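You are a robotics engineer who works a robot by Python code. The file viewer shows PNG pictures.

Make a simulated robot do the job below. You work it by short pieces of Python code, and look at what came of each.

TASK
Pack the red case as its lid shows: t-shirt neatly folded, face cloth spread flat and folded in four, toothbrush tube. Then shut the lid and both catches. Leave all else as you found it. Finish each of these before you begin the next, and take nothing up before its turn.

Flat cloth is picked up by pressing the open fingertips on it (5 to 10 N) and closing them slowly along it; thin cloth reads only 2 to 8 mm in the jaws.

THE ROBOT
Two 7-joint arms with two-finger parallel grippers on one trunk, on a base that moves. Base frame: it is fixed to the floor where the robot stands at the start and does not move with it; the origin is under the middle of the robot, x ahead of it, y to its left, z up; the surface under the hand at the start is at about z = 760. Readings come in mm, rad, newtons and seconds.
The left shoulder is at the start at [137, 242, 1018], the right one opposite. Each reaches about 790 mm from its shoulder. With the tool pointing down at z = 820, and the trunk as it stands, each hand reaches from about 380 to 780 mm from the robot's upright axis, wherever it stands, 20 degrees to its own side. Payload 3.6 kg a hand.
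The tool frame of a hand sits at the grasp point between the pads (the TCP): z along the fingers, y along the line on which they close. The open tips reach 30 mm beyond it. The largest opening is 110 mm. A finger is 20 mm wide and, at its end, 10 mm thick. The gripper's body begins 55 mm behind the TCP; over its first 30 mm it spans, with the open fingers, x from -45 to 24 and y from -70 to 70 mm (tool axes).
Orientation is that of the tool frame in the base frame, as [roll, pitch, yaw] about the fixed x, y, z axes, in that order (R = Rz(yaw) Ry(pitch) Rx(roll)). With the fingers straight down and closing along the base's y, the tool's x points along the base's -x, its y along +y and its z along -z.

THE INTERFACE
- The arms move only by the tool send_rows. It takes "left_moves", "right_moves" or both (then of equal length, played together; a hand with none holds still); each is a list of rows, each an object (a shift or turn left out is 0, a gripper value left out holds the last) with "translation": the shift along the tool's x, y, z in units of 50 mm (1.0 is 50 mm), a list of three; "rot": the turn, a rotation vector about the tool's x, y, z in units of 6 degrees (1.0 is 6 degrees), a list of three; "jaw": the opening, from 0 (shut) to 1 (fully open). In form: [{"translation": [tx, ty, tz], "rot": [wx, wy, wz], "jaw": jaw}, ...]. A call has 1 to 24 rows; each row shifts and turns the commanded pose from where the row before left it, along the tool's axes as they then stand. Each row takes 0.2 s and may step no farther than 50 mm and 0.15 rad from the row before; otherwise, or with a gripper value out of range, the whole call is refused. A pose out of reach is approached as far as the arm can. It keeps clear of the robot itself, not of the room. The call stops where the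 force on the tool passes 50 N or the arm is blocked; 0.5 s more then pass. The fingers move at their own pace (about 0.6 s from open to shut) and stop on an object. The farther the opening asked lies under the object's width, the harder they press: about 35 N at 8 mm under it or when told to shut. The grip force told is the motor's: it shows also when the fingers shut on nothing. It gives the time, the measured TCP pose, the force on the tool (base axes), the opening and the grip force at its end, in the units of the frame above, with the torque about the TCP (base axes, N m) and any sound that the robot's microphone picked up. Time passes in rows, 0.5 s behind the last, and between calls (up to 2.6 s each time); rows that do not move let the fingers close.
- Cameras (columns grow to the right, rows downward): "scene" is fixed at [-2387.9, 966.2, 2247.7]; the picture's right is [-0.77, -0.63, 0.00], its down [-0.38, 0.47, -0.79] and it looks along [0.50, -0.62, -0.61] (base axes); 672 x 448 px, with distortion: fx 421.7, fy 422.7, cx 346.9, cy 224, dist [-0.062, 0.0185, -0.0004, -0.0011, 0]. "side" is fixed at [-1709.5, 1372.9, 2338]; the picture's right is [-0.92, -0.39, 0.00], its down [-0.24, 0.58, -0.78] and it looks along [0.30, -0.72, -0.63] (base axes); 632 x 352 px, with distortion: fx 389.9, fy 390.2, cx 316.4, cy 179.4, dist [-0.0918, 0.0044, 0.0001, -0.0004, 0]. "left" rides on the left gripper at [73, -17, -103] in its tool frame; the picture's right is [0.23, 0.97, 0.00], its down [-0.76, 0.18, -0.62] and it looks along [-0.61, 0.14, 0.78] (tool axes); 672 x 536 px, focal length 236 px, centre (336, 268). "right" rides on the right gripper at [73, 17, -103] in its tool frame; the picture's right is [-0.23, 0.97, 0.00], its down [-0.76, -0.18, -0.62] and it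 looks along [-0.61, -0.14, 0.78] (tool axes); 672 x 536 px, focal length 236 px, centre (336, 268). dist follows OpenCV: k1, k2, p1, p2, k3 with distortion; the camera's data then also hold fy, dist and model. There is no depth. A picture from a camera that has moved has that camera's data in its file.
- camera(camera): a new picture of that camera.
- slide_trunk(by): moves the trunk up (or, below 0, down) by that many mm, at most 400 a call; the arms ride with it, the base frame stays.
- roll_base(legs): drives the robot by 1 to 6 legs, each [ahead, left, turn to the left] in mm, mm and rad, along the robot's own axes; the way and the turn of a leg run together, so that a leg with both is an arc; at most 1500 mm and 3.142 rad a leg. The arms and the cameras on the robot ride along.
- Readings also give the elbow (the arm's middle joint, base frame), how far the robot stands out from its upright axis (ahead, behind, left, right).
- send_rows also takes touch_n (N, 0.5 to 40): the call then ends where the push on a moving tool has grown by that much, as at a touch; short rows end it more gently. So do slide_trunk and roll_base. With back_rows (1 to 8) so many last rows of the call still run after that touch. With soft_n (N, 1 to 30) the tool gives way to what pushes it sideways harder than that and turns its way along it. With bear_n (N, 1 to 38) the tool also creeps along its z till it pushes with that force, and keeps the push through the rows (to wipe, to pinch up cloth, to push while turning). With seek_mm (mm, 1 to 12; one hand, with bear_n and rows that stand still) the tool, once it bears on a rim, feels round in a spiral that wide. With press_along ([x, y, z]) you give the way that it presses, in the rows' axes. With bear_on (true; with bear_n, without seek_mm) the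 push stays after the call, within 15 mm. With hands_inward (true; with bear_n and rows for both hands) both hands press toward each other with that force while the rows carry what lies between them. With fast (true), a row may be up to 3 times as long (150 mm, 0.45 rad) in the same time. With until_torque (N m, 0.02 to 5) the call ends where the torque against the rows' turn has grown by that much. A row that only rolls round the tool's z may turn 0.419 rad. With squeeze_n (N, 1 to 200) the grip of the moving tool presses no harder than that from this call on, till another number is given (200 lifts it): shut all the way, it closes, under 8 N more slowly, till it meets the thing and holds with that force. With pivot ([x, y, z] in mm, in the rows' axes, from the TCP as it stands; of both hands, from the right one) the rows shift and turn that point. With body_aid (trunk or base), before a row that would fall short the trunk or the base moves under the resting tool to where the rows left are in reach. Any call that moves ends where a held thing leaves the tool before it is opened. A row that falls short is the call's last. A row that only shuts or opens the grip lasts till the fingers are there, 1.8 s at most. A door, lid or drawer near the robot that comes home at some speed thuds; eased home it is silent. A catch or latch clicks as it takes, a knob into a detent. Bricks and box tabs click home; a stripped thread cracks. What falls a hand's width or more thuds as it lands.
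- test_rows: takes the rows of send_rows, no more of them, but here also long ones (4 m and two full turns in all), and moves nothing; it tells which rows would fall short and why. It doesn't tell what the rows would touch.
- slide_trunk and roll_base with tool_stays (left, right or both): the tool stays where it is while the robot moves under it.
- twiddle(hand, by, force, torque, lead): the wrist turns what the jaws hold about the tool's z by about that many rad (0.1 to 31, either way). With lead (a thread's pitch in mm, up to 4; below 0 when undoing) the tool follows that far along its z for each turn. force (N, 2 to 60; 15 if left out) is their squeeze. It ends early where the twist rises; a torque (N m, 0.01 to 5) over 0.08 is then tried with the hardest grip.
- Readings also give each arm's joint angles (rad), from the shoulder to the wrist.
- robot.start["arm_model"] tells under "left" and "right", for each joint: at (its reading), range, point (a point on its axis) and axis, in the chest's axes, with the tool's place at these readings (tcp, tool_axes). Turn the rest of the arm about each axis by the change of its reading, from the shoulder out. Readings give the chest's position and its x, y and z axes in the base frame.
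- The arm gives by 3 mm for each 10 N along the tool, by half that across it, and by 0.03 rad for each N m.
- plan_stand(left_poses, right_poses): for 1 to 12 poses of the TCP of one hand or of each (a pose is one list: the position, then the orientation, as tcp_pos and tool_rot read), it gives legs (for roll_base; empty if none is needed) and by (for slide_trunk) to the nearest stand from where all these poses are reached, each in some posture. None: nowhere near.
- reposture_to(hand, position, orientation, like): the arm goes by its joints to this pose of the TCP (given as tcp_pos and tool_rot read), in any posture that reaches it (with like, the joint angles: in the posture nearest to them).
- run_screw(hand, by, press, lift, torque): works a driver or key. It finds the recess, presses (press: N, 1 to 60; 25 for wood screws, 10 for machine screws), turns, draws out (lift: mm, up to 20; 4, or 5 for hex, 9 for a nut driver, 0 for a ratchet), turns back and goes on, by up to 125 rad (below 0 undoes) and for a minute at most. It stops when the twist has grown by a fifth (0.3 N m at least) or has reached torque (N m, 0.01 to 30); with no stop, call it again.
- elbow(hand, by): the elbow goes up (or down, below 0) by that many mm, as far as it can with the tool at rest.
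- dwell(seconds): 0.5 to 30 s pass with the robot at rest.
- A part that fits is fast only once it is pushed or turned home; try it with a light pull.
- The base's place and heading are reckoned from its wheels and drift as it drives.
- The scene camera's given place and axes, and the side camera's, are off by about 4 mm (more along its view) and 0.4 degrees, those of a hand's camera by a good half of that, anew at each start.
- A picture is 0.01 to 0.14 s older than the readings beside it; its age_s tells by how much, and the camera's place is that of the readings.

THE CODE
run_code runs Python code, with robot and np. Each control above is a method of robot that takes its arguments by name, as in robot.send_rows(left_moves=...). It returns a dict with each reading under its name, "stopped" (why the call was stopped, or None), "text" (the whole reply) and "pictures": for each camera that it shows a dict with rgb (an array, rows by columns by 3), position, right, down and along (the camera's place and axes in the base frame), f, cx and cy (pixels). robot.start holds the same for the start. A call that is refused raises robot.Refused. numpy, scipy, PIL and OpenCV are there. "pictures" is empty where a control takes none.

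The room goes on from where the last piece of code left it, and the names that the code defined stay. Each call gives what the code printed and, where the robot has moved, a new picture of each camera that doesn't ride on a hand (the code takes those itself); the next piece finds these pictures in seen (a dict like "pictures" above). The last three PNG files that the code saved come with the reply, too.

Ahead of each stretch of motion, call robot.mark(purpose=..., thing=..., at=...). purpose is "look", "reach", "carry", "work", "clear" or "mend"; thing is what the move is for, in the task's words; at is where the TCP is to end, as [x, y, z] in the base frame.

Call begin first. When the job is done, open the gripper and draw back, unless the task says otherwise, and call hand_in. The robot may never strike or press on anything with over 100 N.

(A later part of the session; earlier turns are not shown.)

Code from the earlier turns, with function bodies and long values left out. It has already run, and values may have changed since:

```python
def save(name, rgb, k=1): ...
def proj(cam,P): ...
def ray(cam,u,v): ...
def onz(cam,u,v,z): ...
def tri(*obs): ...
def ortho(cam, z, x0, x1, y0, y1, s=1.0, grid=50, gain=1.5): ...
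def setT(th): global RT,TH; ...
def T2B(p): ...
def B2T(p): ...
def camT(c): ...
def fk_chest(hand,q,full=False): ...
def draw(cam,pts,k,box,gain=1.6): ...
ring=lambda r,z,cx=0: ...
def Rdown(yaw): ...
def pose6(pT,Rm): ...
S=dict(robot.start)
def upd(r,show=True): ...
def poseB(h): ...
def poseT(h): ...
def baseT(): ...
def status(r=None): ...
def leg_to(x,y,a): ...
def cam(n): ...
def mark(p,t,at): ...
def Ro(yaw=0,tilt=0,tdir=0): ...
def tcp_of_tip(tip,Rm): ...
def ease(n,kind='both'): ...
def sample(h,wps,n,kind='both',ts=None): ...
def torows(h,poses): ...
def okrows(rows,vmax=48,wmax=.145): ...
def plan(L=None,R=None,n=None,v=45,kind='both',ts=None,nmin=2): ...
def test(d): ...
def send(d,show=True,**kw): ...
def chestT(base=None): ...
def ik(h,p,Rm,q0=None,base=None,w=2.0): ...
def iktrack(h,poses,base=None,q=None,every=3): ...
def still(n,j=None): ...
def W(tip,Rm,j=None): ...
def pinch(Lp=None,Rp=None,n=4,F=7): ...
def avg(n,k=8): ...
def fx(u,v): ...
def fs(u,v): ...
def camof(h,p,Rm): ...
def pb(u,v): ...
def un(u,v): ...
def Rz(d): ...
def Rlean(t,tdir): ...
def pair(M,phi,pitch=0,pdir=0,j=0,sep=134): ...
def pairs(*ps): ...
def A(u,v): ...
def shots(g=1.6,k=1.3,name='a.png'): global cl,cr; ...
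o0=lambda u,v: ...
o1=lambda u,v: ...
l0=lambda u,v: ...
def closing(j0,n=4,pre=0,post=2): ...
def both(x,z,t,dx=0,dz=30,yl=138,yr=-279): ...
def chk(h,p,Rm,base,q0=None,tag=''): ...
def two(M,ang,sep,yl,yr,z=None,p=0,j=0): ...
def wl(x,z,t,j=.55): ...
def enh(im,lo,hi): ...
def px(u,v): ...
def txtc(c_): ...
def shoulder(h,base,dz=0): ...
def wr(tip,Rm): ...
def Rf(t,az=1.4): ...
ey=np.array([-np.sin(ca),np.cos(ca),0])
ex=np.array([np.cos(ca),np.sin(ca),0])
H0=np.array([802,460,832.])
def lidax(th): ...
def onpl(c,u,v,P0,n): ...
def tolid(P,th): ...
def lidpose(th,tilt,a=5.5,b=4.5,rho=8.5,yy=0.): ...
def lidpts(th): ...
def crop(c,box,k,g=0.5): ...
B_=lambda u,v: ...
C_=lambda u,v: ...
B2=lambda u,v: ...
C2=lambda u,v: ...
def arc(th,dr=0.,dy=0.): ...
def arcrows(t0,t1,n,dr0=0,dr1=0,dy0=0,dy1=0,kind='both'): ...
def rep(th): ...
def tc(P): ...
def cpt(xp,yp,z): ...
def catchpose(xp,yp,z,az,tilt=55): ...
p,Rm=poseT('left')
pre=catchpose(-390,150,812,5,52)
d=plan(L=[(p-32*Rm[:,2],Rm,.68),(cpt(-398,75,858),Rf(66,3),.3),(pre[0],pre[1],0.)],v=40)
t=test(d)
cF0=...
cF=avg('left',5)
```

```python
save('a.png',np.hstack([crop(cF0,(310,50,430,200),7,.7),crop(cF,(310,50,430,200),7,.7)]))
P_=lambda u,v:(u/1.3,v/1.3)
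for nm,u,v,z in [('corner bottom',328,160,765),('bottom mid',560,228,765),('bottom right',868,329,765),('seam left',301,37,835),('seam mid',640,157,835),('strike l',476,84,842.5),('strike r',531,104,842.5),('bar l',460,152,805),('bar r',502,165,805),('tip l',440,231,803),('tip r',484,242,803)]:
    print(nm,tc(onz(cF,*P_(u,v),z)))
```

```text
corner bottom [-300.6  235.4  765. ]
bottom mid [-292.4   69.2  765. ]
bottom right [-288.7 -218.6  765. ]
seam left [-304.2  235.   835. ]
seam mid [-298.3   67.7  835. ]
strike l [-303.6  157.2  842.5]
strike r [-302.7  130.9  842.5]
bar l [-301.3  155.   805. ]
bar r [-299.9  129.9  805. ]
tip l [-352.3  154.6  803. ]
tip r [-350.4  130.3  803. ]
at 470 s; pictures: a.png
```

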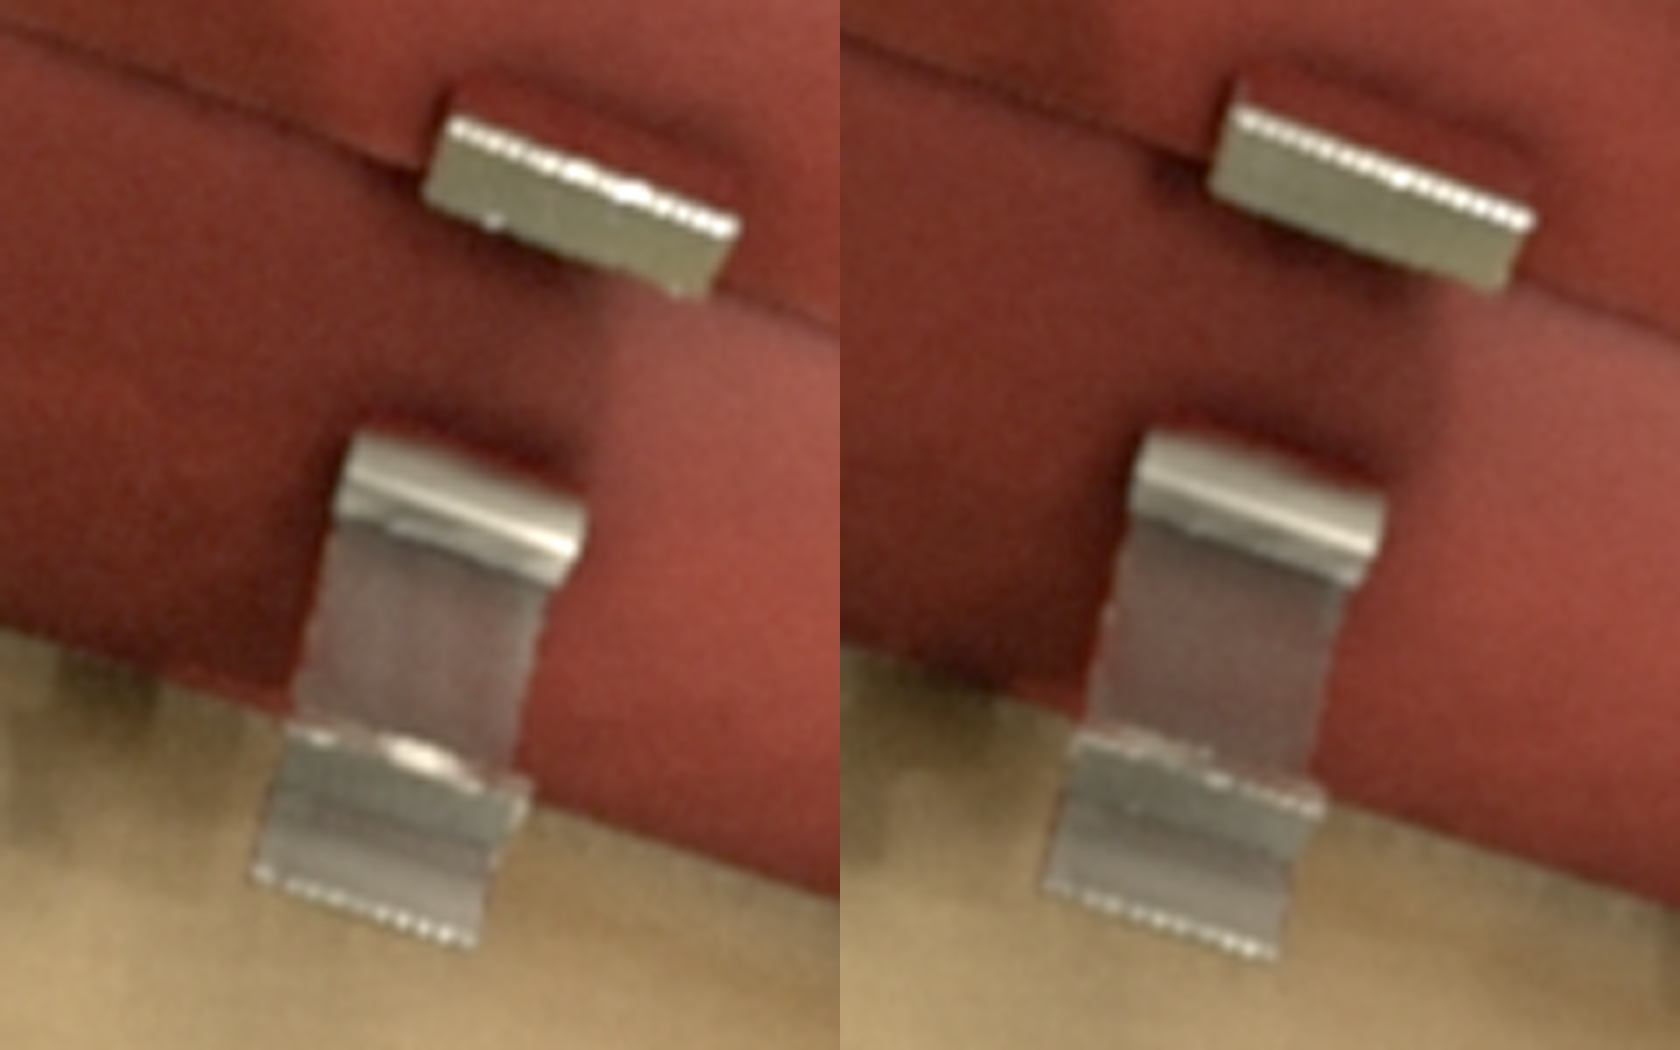

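```python
Rp=Rf(38,60)
tipR=np.array([578,385,864.+6.2])
d=plan(L=[catchpose(-378,146,796,5,52)+(0.,),catchpose(-366,145,789,5,52)+(0.,)],R=[W([545,200,935],Rf(22,30),.42),W(tipR+[-4,-10,24],Rp,.5),W(tipR+[0,0,7],Rp,.5)],v=48)
t=test(d)
if 'every row' in t['text']:
    mark('reach','lid (steady the case)',tcp_of_tip(tipR,Rp))
    r=send(d)
    print(B2T(S['left_elbow']),B2T(S['right_elbow']))
shots(1.4,1.3)
```

```text
15 rows: every row is in reach
left joints allow a turn about the tool's z of: [4.363, -2.793]|right joints allow a turn about the tool's z of: [2.967, -3.316]
left T [403.2 594.2 799.2] z [ 0.78  0.09 -0.62] y [ 0.11 -0.99  0.  ] F [-0.   2.2 -1.2] w 0.0 g 24.3 q [-0.47  1.96  0.21  1.77 -2.33  0.02  0.95]
right T [569.2 368.7 900.1] z [ 0.31  0.53 -0.79] y [ 0.87 -0.5  -0.  ] F [-0.6  0.4  0.2] w 56.0 g 0.1 q [ 1.94 -0.16 -1.51  1.01 -2.3   1.27  0.28]
base [ 22.894 -54.881   0.43 ] chest [ 128.7   -4.8 1027.1] t 473.5
[  25.79771798  527.9364429  1088.1       ] [ 489.29180898  -20.31663516 1033.1       ]
at 474 s; pictures: scene, side, a.png
```

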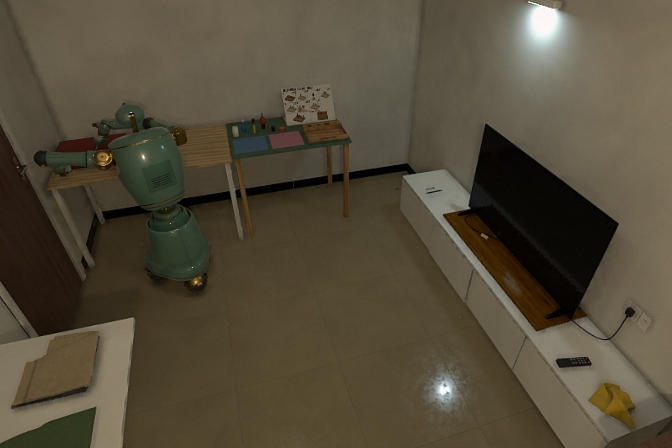

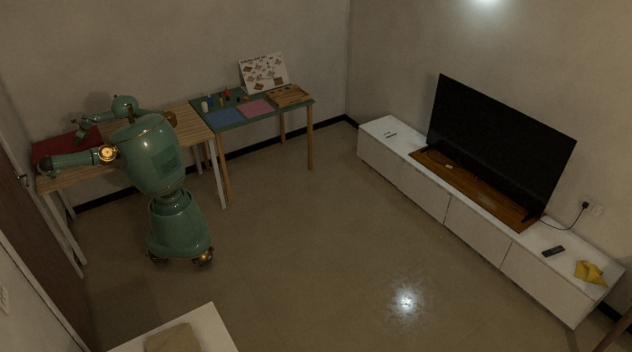

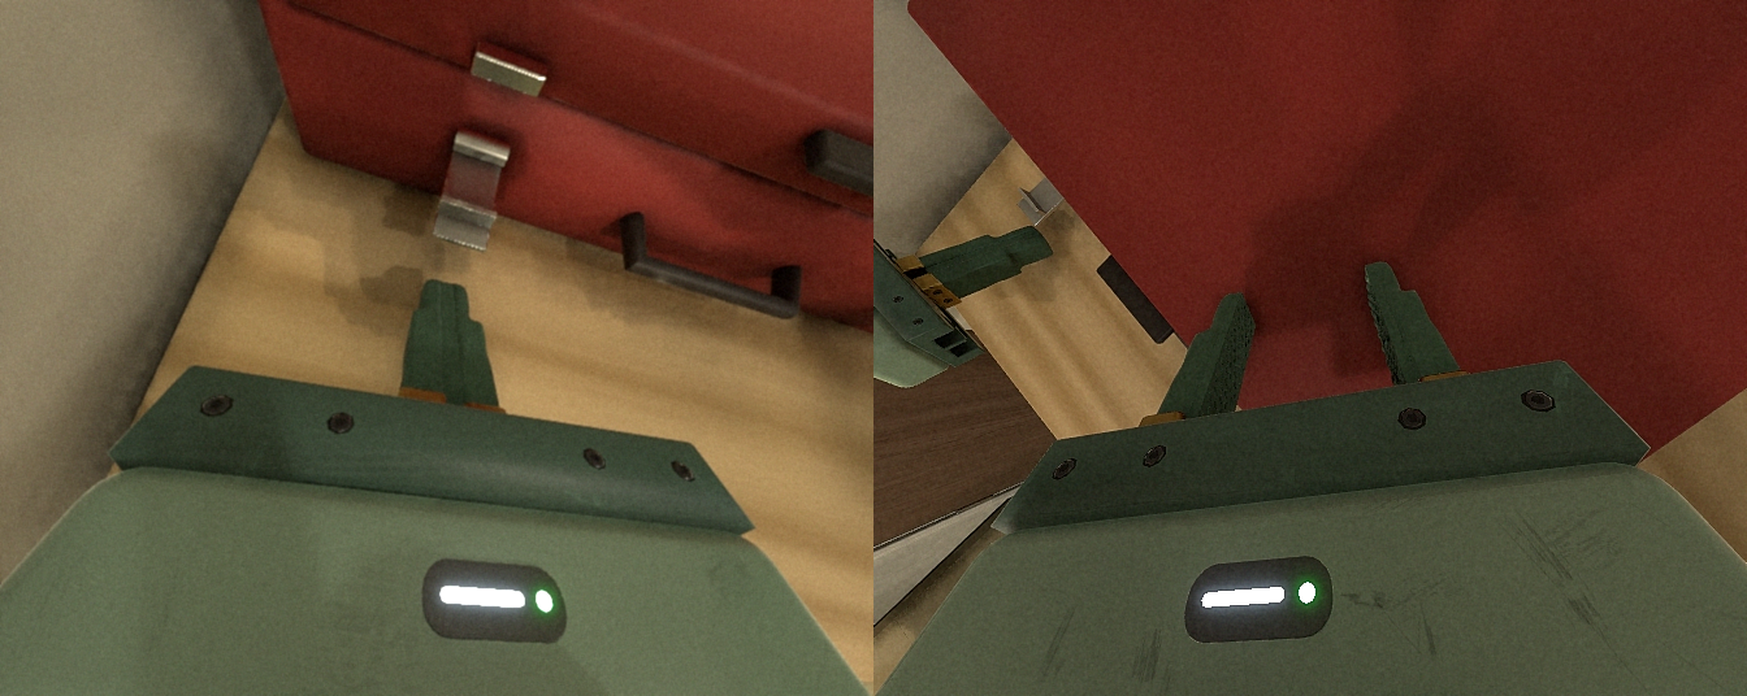

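```python
pR,RR=poseT('right')
mark('work','lid (steady the case)',pR-[0,0,9])
r=send({'right_moves':still(4)},bear_n=22,bear_on=True,press_along=[float(v) for v in RR.T@np.array([0,0,-1.])])
print(S['text'][-500:])
```

```text
right joints allow a turn about the tool's z of: [2.967, -3.491]
left T [402.  593.6 799.9] z [ 0.78  0.09 -0.62] y [ 0.11 -0.99  0.  ] F [-0.4  2.4 -1.4] w 0.0 g 24.6 q [-0.48  1.96  0.22  1.77 -2.33  0.02  0.95]
right T [568.5 368.9 890.8] z [ 0.32  0.54 -0.78] y [ 0.87 -0.5   0.  ] F [ 1.1  2.7 22.2] w 56.0 g 1.0 q [ 1.91 -0.15 -1.52  1.03 -2.33  1.24  0.31]
base [ 22.977 -54.825   0.43 ] chest [ 127.1   -5.7 1027.8] t 474.6
 -0.32, -0.06]
right_gripper_width: 56.0
right_finger_force: 1.0
right_joint angles: [1.909, -0.148, -1.522, 1.03, -2.327, 1.239, 0.314]
right_elbow: [396.9, -289.9, 1026.0]
right joints allow a turn about the tool's z of: [2.967, -3.491]
trunk travel left (down, up): [-141.0, 622.0]
robot x, y, heading: [-11.1, -58.4, -0.155]
stands out: [710.0, 320.0, 600.0, 300.0]
chest position: [102.9, -74.9, 1027.8]
chest axes: [[0.935, -0.1464, -0.3231], [0.1547, 0.988, 0.0001], [0.3192, -0.0501, 0.9464]]
at 475 s; pictures: scene, side
```

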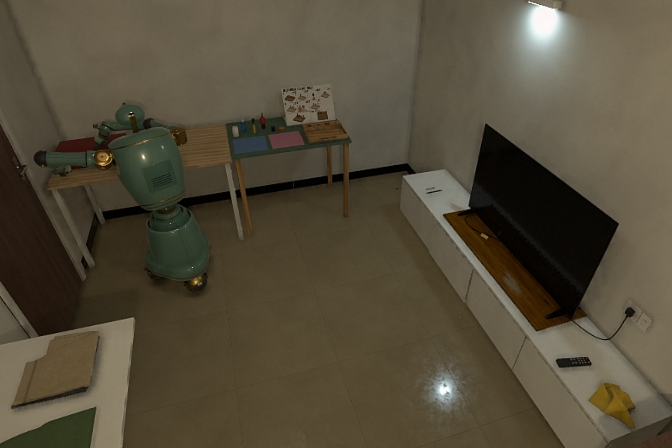

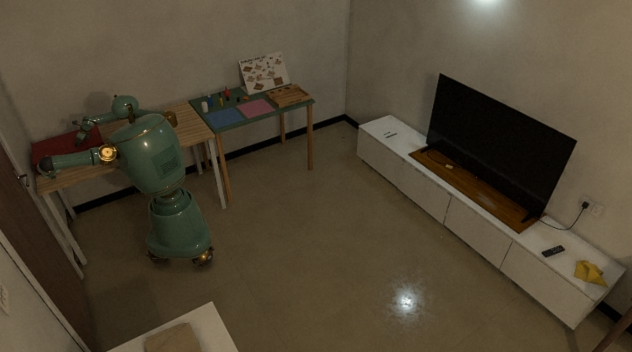

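```python
def sweep(hx,yp,az,tilt=52,hz=804.5):
    pts=[(hx-43,790)]+[(hx-42*np.cos(a)-6*np.sin(a),hz+42*np.sin(a)-6*np.cos(a)) for a in np.radians([15,40,65])]
    return [catchpose(x,yp,z,az,tilt)+(0.,) for x,z in pts]
w=sweep(-302,145,5)
mark('work','left catch',catchpose(-307,145,846,5,52)[0])
d=plan(L=w,v=10); t=test(d)
r=send(d,touch_n=10)
print([l for l in S['text'].split('\n') if 'leant' in l or 'sound' in l or 'heard' in l])
cl=avg('left',3); cr=avg('right',3)
save('a.png',np.hstack([crop(cl,(270,100,430,300),4.5,.7),crop(cr,(30,60,190,260),4.5,.7)]))
```

```text
13 rows: every row is in reach
left joints allow a turn about the tool's z of: [4.712, -2.269]
left T [444.1 596.  849.9] z [ 0.79  0.09 -0.61] y [ 0.11 -0.99 -0.  ] F [-0.3  2.6 -1.4] w 0.0 g 24.8 q [-0.41  2.2   0.13  1.7  -2.16 -0.08  1.06]
right T [568.5 368.7 890.8] z [ 0.32  0.55 -0.78] y [ 0.87 -0.5   0.  ] F [ 1.   2.9 20.9] w 56.0 g 0.5 q [ 1.91 -0.14 -1.52  1.04 -2.33  1.24  0.32]
base [ 22.977 -54.825   0.43 ] chest [ 127.3   -5.6 1027.5] t 478.9
[]
at 479 s; pictures: scene, side, a.png
```

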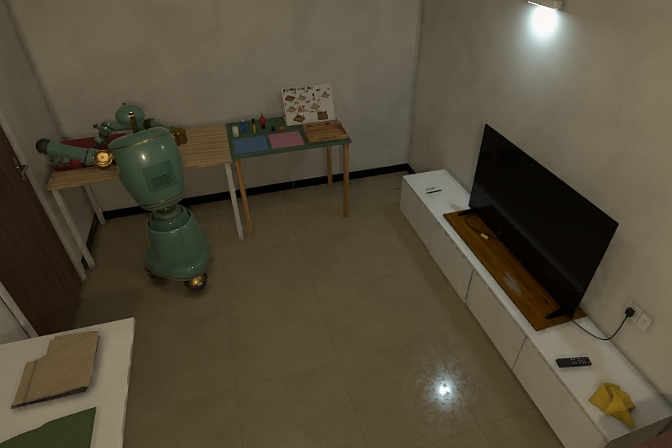

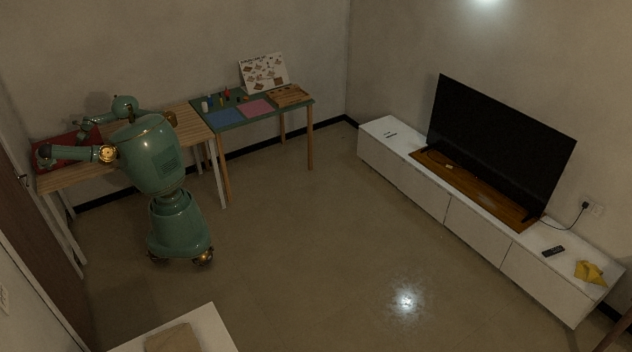

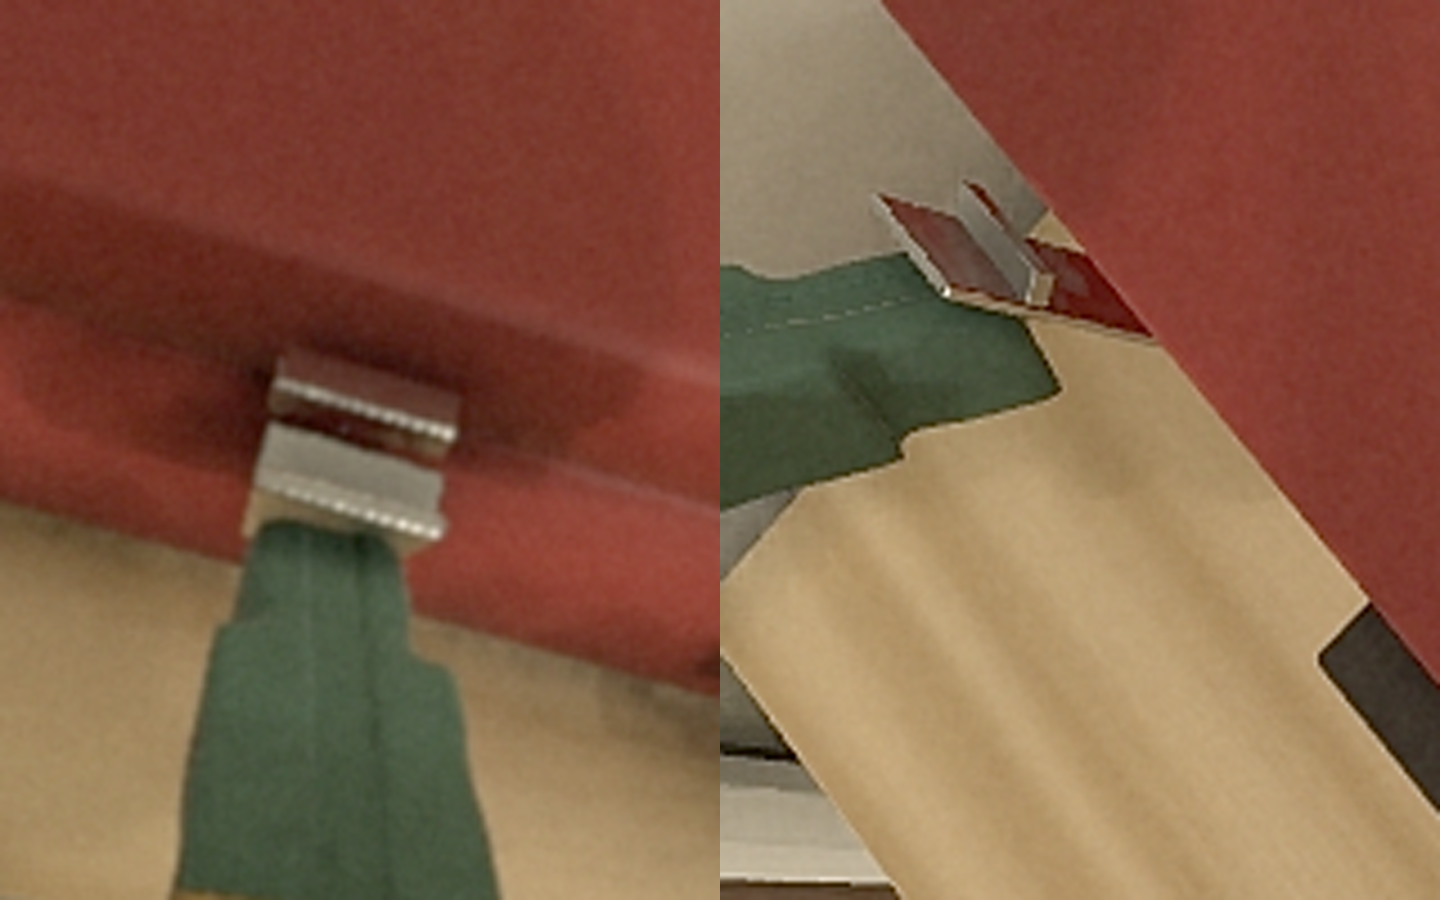

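```python
def sounds(): return [l for l in S['text'].split('\n') if any(k in l for k in ('leant','sound','heard','click','microphone'))]
w=[catchpose(x,144,z,5,52)+(0.,) for x,z in [(-316,845),(-308,847),(-300,847)]]
d=plan(L=w,n=10,ts=[.3,.6,1])
r=send(d,touch_n=16); print(sounds())
p,Rm=poseT('left'); print('C',tc(p+30*Rm[:,2]+10*Rm[:,0]))
cl=avg('left',3); cr=avg('right',3)
save('a.png',np.hstack([crop(cl,(270,100,430,300),4.5,.7),crop(cr,(30,60,190,260),4.5,.7)]))
```

```text
left joints allow a turn about the tool's z of: [4.712, -2.094]|heard: click
left T [466.1 594.4 857.3] z [ 0.78  0.09 -0.62] y [ 0.11 -0.99 -0.  ] F [-8.8  2.1 -1.5] w 0.0 g 24.4 q [-0.45  2.29  0.15  1.65 -2.11 -0.11  1.11]
right T [569.8 367.8 890.7] z [ 0.32  0.54 -0.78] y [ 0.86 -0.5   0.  ] F [ 4.5 -0.3 21.9] w 55.5 g 0.0 q [ 1.91 -0.14 -1.52  1.04 -2.33  1.24  0.32]
base [ 22.977 -54.825   0.43 ] chest [ 126.8   -6.  1027.6] t 481.4
['heard: click']
C [-302.8  145.3  846.6]
at 481 s; pictures: scene, side, a.png
```

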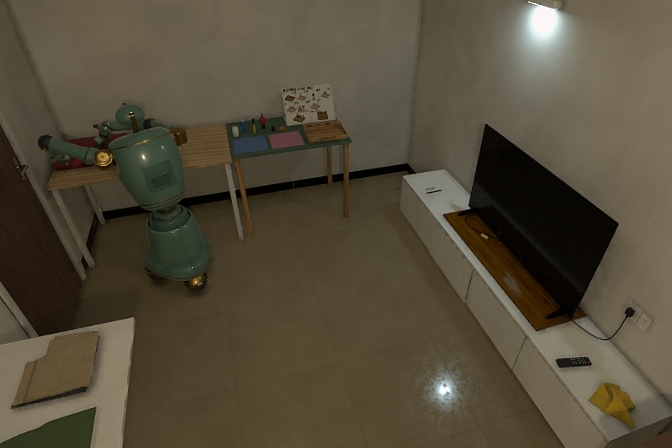

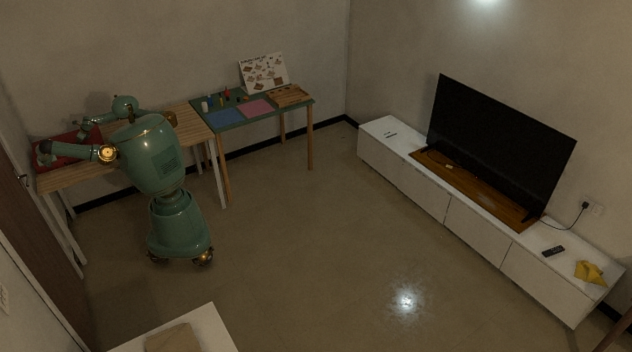

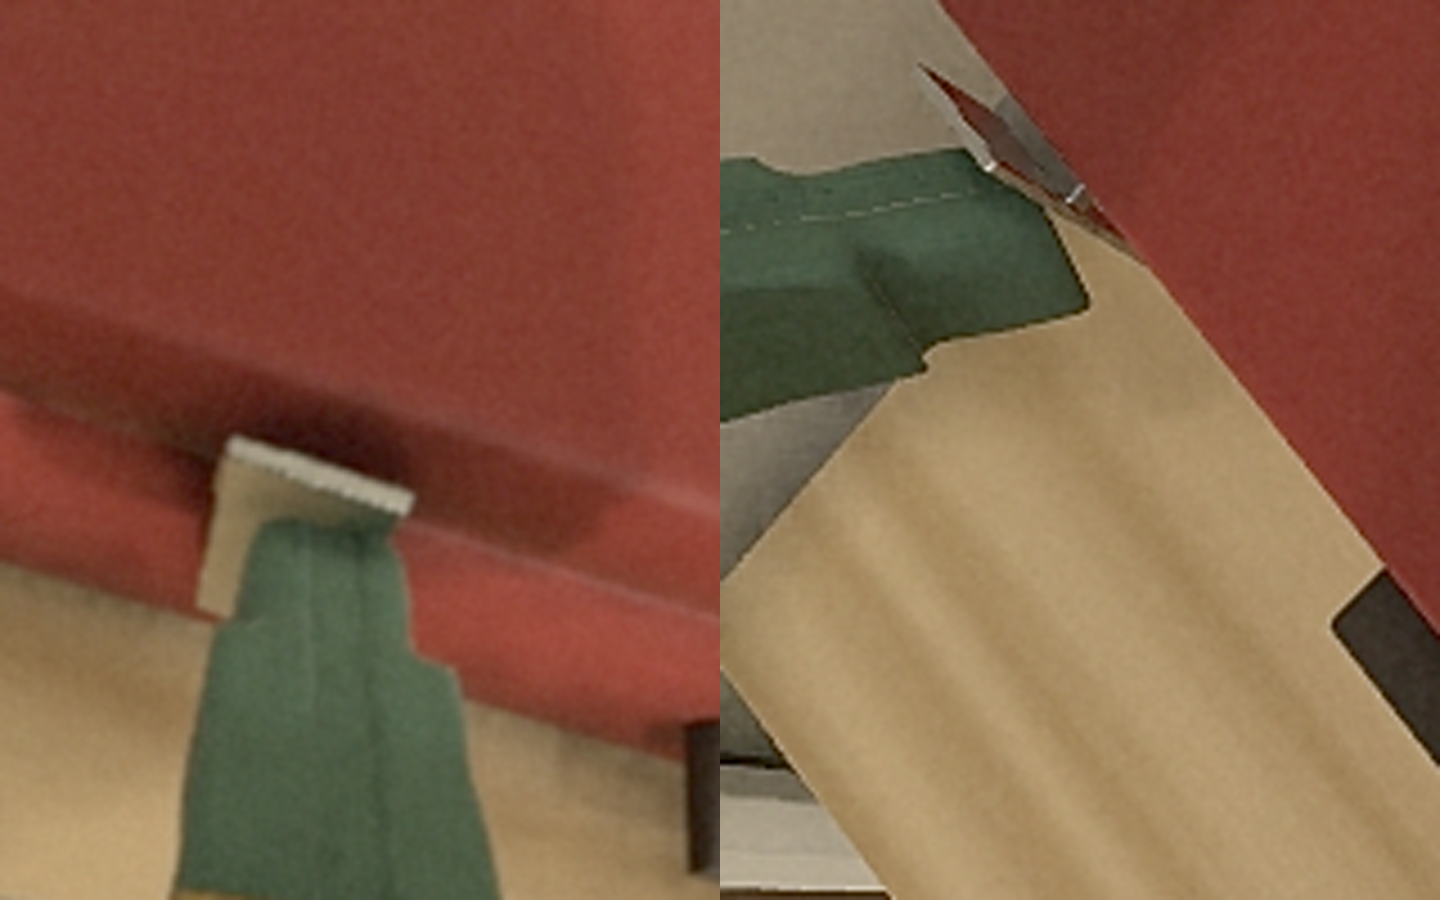

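```python
w=[catchpose(-340,125,850,2,52)+(0.,),catchpose(-378,0,830,-12,50)+(0.,),catchpose(-368,-143,796,-28,50)+(0.,)]
d=plan(L=w,v=42); t=test(d)
if 'every row' in t['text']:
    mark('reach','right catch',w[-1][0])
    r=send(d); print(sounds(),B2T(S['left_elbow']))
shots(1.4,1.3); cG=avg('left',4)
```

```text
11 rows: every row is in reach
left joints allow a turn about the tool's z of: [4.189, -2.618]
left T [410.5 314.  809. ] z [ 0.68 -0.35 -0.64] y [-0.45 -0.89  0.  ] F [ 0.4  1.4 -1.5] w 0.0 g 24.2 q [-0.8   2.06  0.69  2.3  -2.6   0.35  0.84]
right T [569.7 367.8 890.7] z [ 0.32  0.54 -0.78] y [ 0.86 -0.5   0.  ] F [ 3.1  0.2 22.3] w 55.8 g 0.1 q [ 1.91 -0.14 -1.52  1.04 -2.33  1.24  0.32]
base [ 22.977 -54.825   0.43 ] chest [ 127.5   -6.  1027.5] t 484.2
[] [  76.11675341  530.18247788 1070.9       ]
at 484 s; pictures: scene, side, a.png
```

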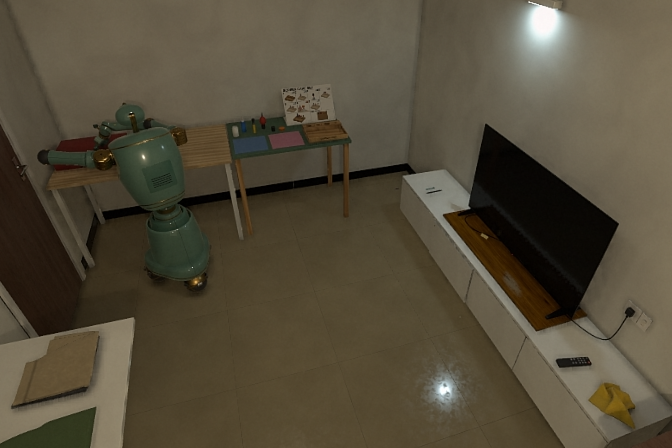

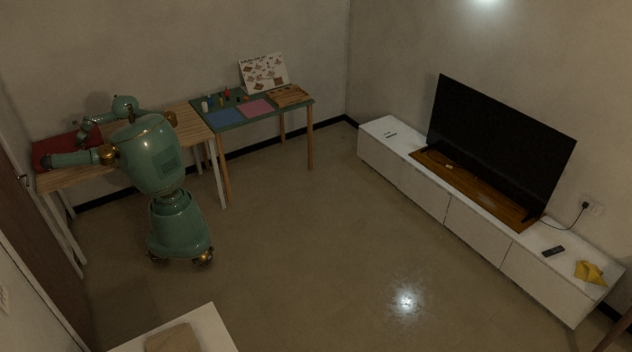

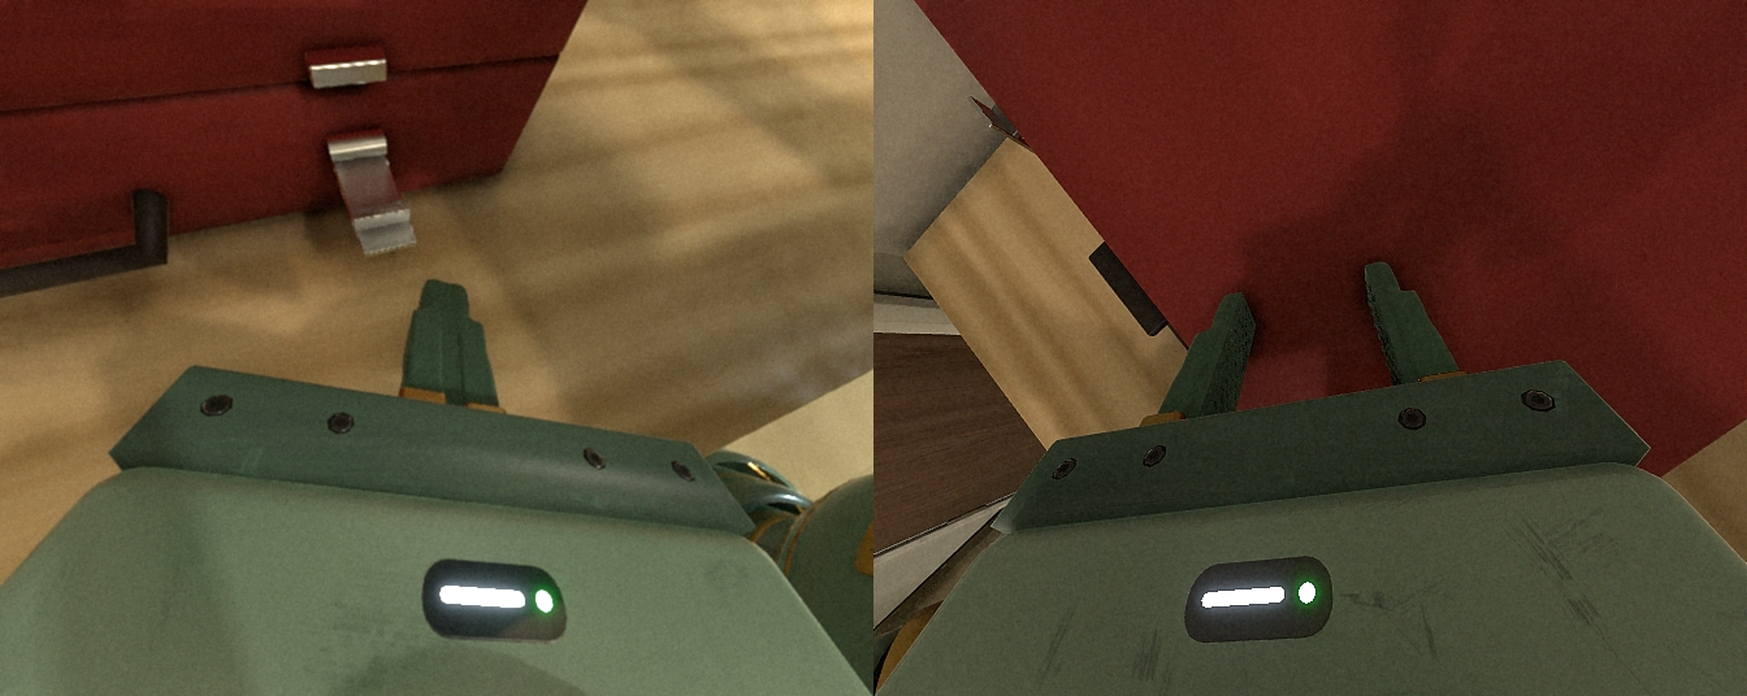

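```python
for nm,u,v,z in [('corner bottom',500,172,765),('bottom mid',200,226,765),('seam right',557,54,835),('seam mid',100,102,835),('strike l',311,68,842.5),('strike r',386,62,842.5),('bar l',331,149,805),('bar r',386,143,805),('tip l',365,255,803),('tip r',415,243,803)]:
    print(nm,tc(onz(cG,*P_(u,v),z)))
p,Rm=poseT('left'); print('C',tc(p+30*Rm[:,2]+10*Rm[:,0]), tc(onz(cG,*P_(425,281),796)),tc(onz(cG,*P_(465,287),796)))
```

```text
corner bottom [-295.8 -225.8  765. ]
bottom mid [-293.4  -46.3  765. ]
seam right [-295.6 -224.5  835. ]
seam mid [-296.4  -53.5  835. ]
strike l [-300.6 -118.7  842.5]
strike r [-301.  -144.7  842.5]
bar l [-297.1 -120.5  805. ]
bar r [-298.4 -146.2  805. ]
tip l [-349.7 -119.9  803. ]
tip r [-349.6 -143.4  803. ]
C [-369.  -150.3  797.4] [-365.8 -143.6  796. ] [-374.  -161.5  796. ]
at 484 s; pictures: none, as the robot has not moved
```

```python
w=[catchpose(-357,-134,789,-28,50)+(0.,)]+sweep(-299,-130,-28,50)
mark('work','right catch',catchpose(-303,-130,847,-28,50)[0])
d=plan(L=w,v=11); t=test(d)
r=send(d,touch_n=10); print(sounds())
cl=avg('left',3); a=crop(cl,(250,100,410,300),4.5,.7)
save('a.png',a)
```

```text
14 rows: every row is in reach
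left joints allow a turn about the tool's z of: [4.363, -2.793]
left T [452.9 328.7 851.3] z [ 0.69 -0.34 -0.64] y [-0.45 -0.9   0.  ] F [-0.4  1.2 -1.5] w 0.0 g 24.4 q [-0.58  2.24  0.56  2.18 -2.3   0.19  0.83]
right T [569.8 367.8 890.6] z [ 0.32  0.54 -0.78] y [ 0.86 -0.5   0.  ] F [ 3.1  0.2 22.8] w 55.8 g 0.2 q [ 1.91 -0.14 -1.52  1.04 -2.33  1.24  0.33]
base [ 22.977 -54.825   0.43 ] chest [ 127.4   -6.1 1027.5] t 488.2
[]
at 488 s; pictures: scene, side, a.png
```

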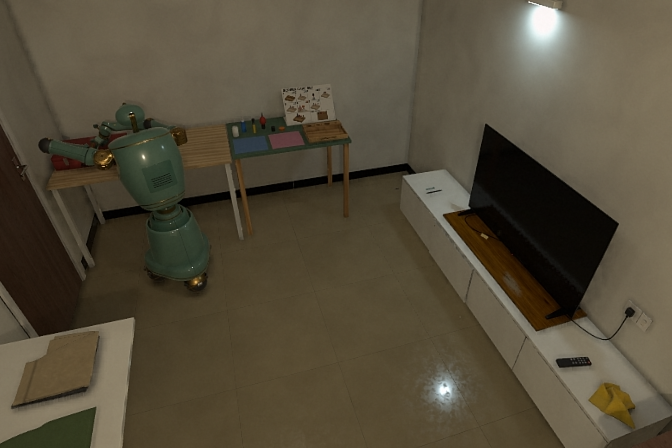

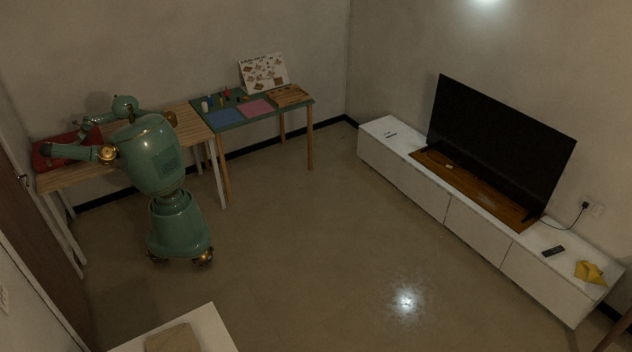

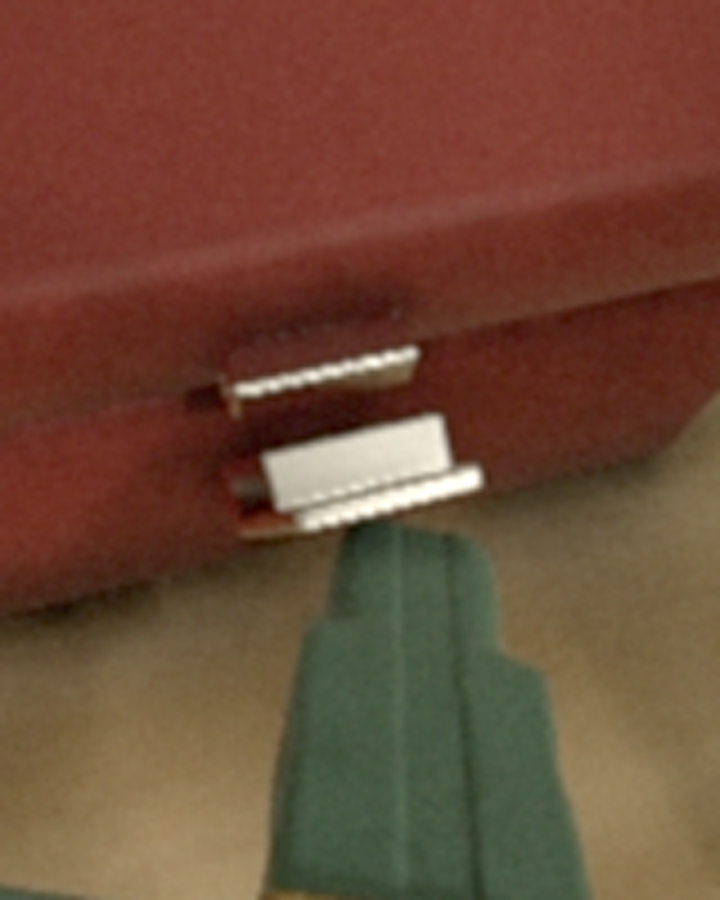

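```python
w=[catchpose(x,-130,z,-28,50)+(0.,) for x,z in [(-313,845),(-305,847),(-297.5,847)]]
d=plan(L=w,n=10,ts=[.3,.6,1])
r=send(d,touch_n=16); print(sounds())
cl=avg('left',3); save('a.png',crop(cl,(250,100,410,300),4.5,.7))
```

```text
left joints allow a turn about the tool's z of: [4.538, -2.793]
left T [473.4 327.5 858.3] z [ 0.68 -0.34 -0.65] y [-0.45 -0.89  0.  ] F [-13.    1.6  -2. ] w 0.0 g 24.4 q [-0.55  2.35  0.54  2.1  -2.2   0.12  0.84]
right T [569.8 367.8 890.7] z [ 0.32  0.55 -0.78] y [ 0.87 -0.5   0.  ] F [ 5.  -0.4 22. ] w 55.5 g 0.0 q [ 1.91 -0.14 -1.52  1.04 -2.33  1.24  0.32]
base [ 22.977 -54.825   0.43 ] chest [ 126.8   -6.2 1027.6] t 490.7
[]
at 491 s; pictures: scene, side, a.png
```

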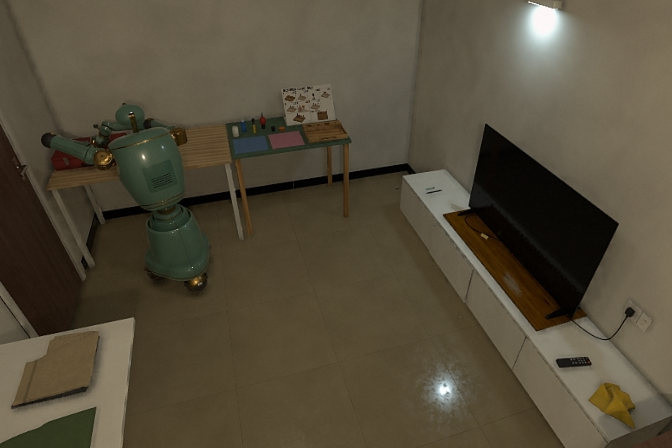

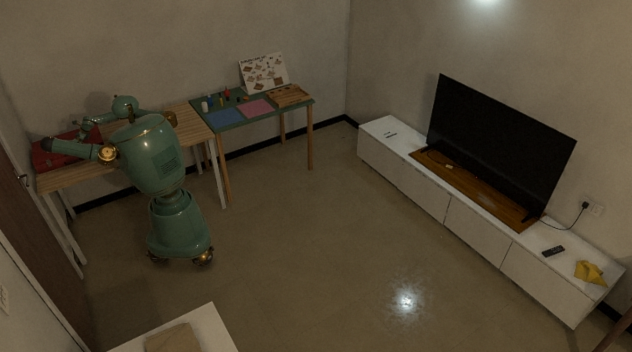

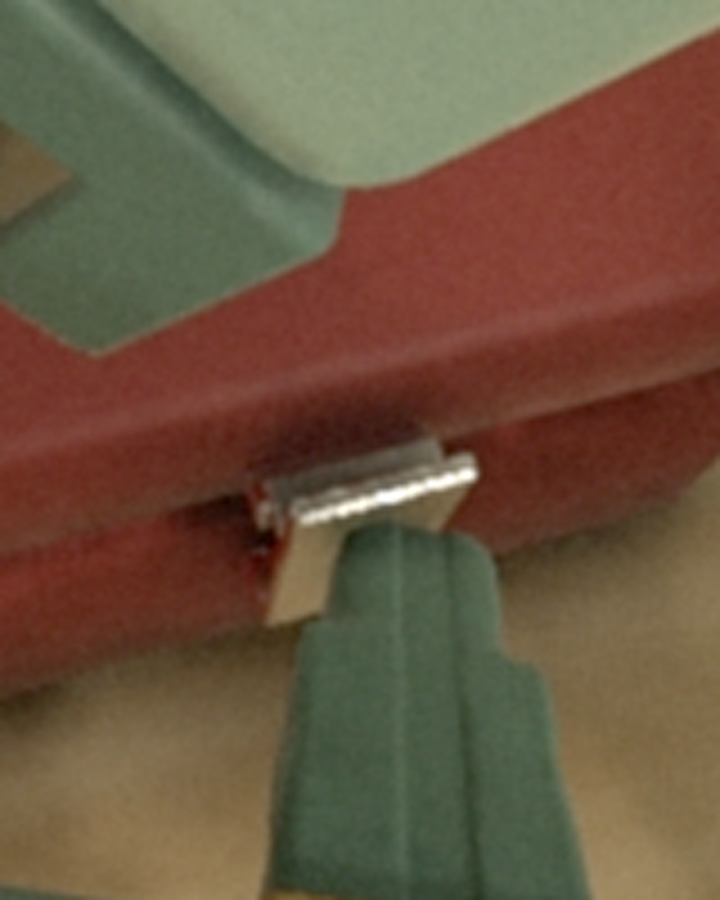

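```python
p,Rm=poseT('left')
def rowsT(h,vs):
    Rm=poseT(h)[1]; return [{'translation':[float(x) for x in Rm.T@np.asarray(v,float)/50],'rot':[0,0,0]} for v in vs]
r=send({'left_moves':rowsT('left',[ex*1.0]*5)},touch_n=12); print(sounds())
cl=avg('left',3); save('a.png',crop(cl,(250,100,410,300),4.5,.7))
```

```text
left joints allow a turn about the tool's z of: [4.538, -2.793]
left T [478.7 327.6 858.2] z [ 0.68 -0.34 -0.65] y [-0.45 -0.89  0.  ] F [-13.2   1.7  -2.5] w 0.0 g 24.7 q [-0.55  2.38  0.53  2.08 -2.17  0.09  0.85]
right T [570.  367.7 890.7] z [ 0.32  0.55 -0.78] y [ 0.87 -0.5   0.  ] F [ 5.7 -0.4 21.8] w 55.5 g 0.0 q [ 1.91 -0.14 -1.52  1.04 -2.33  1.23  0.32]
base [ 22.894 -54.881   0.43 ] chest [ 126.7   -6.2 1027.6] t 492.3
[]
at 492 s; pictures: scene, side, a.png
```

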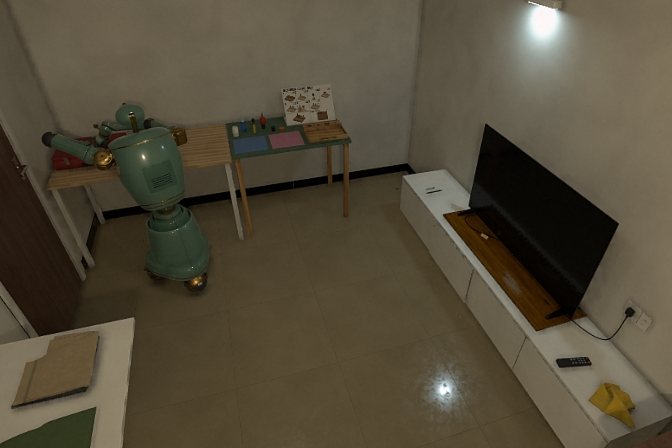

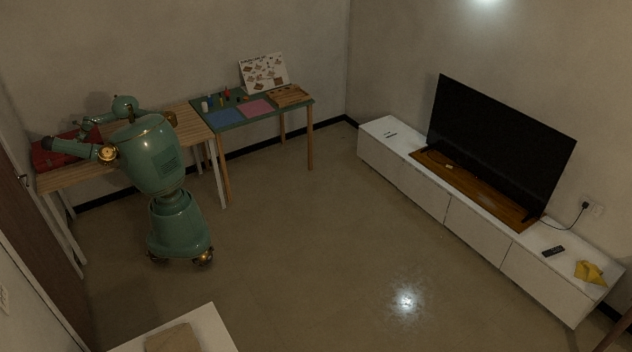

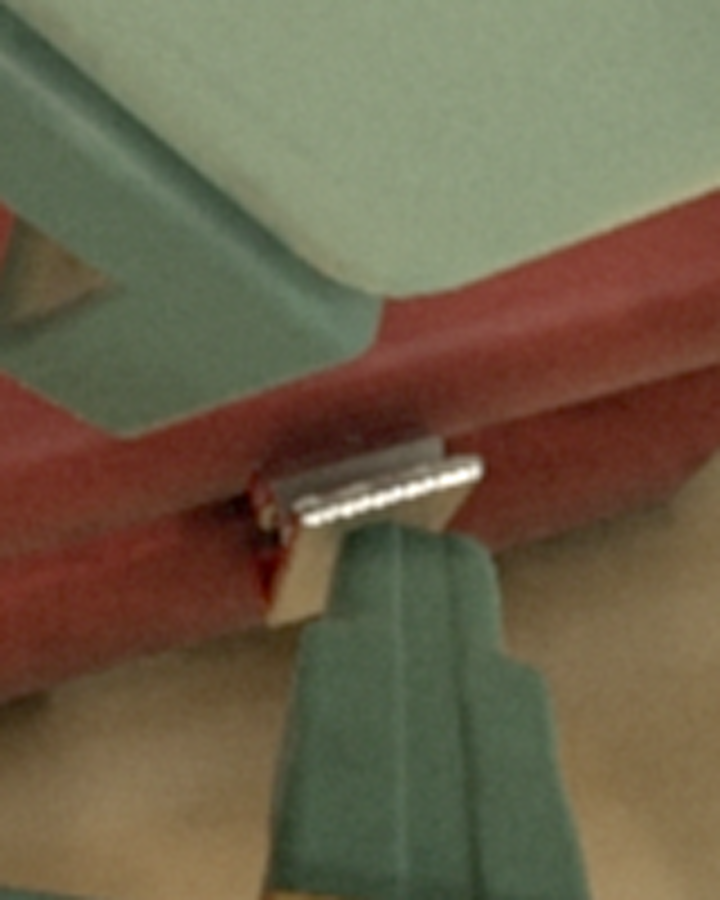

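```python
cr_old=cr
cH=avg('left',8); cI=avg('right',6)
save('a.png',np.hstack([crop(cH,(0,0,672,400),1.5,.7),crop(cI,(0,0,672,400),1.5,.7)]))
save('b.png',np.hstack([crop(cH,(295,185,375,250),12,.7),crop(cI,(55,55,135,120),12,.7)]))
p,Rm=poseT('left'); print(np.round(cH['position']),np.round(cI['position']))
```

```text
[460. 357. 982.] [ 579.  352. 1016.]
at 492 s; pictures: b.png
```

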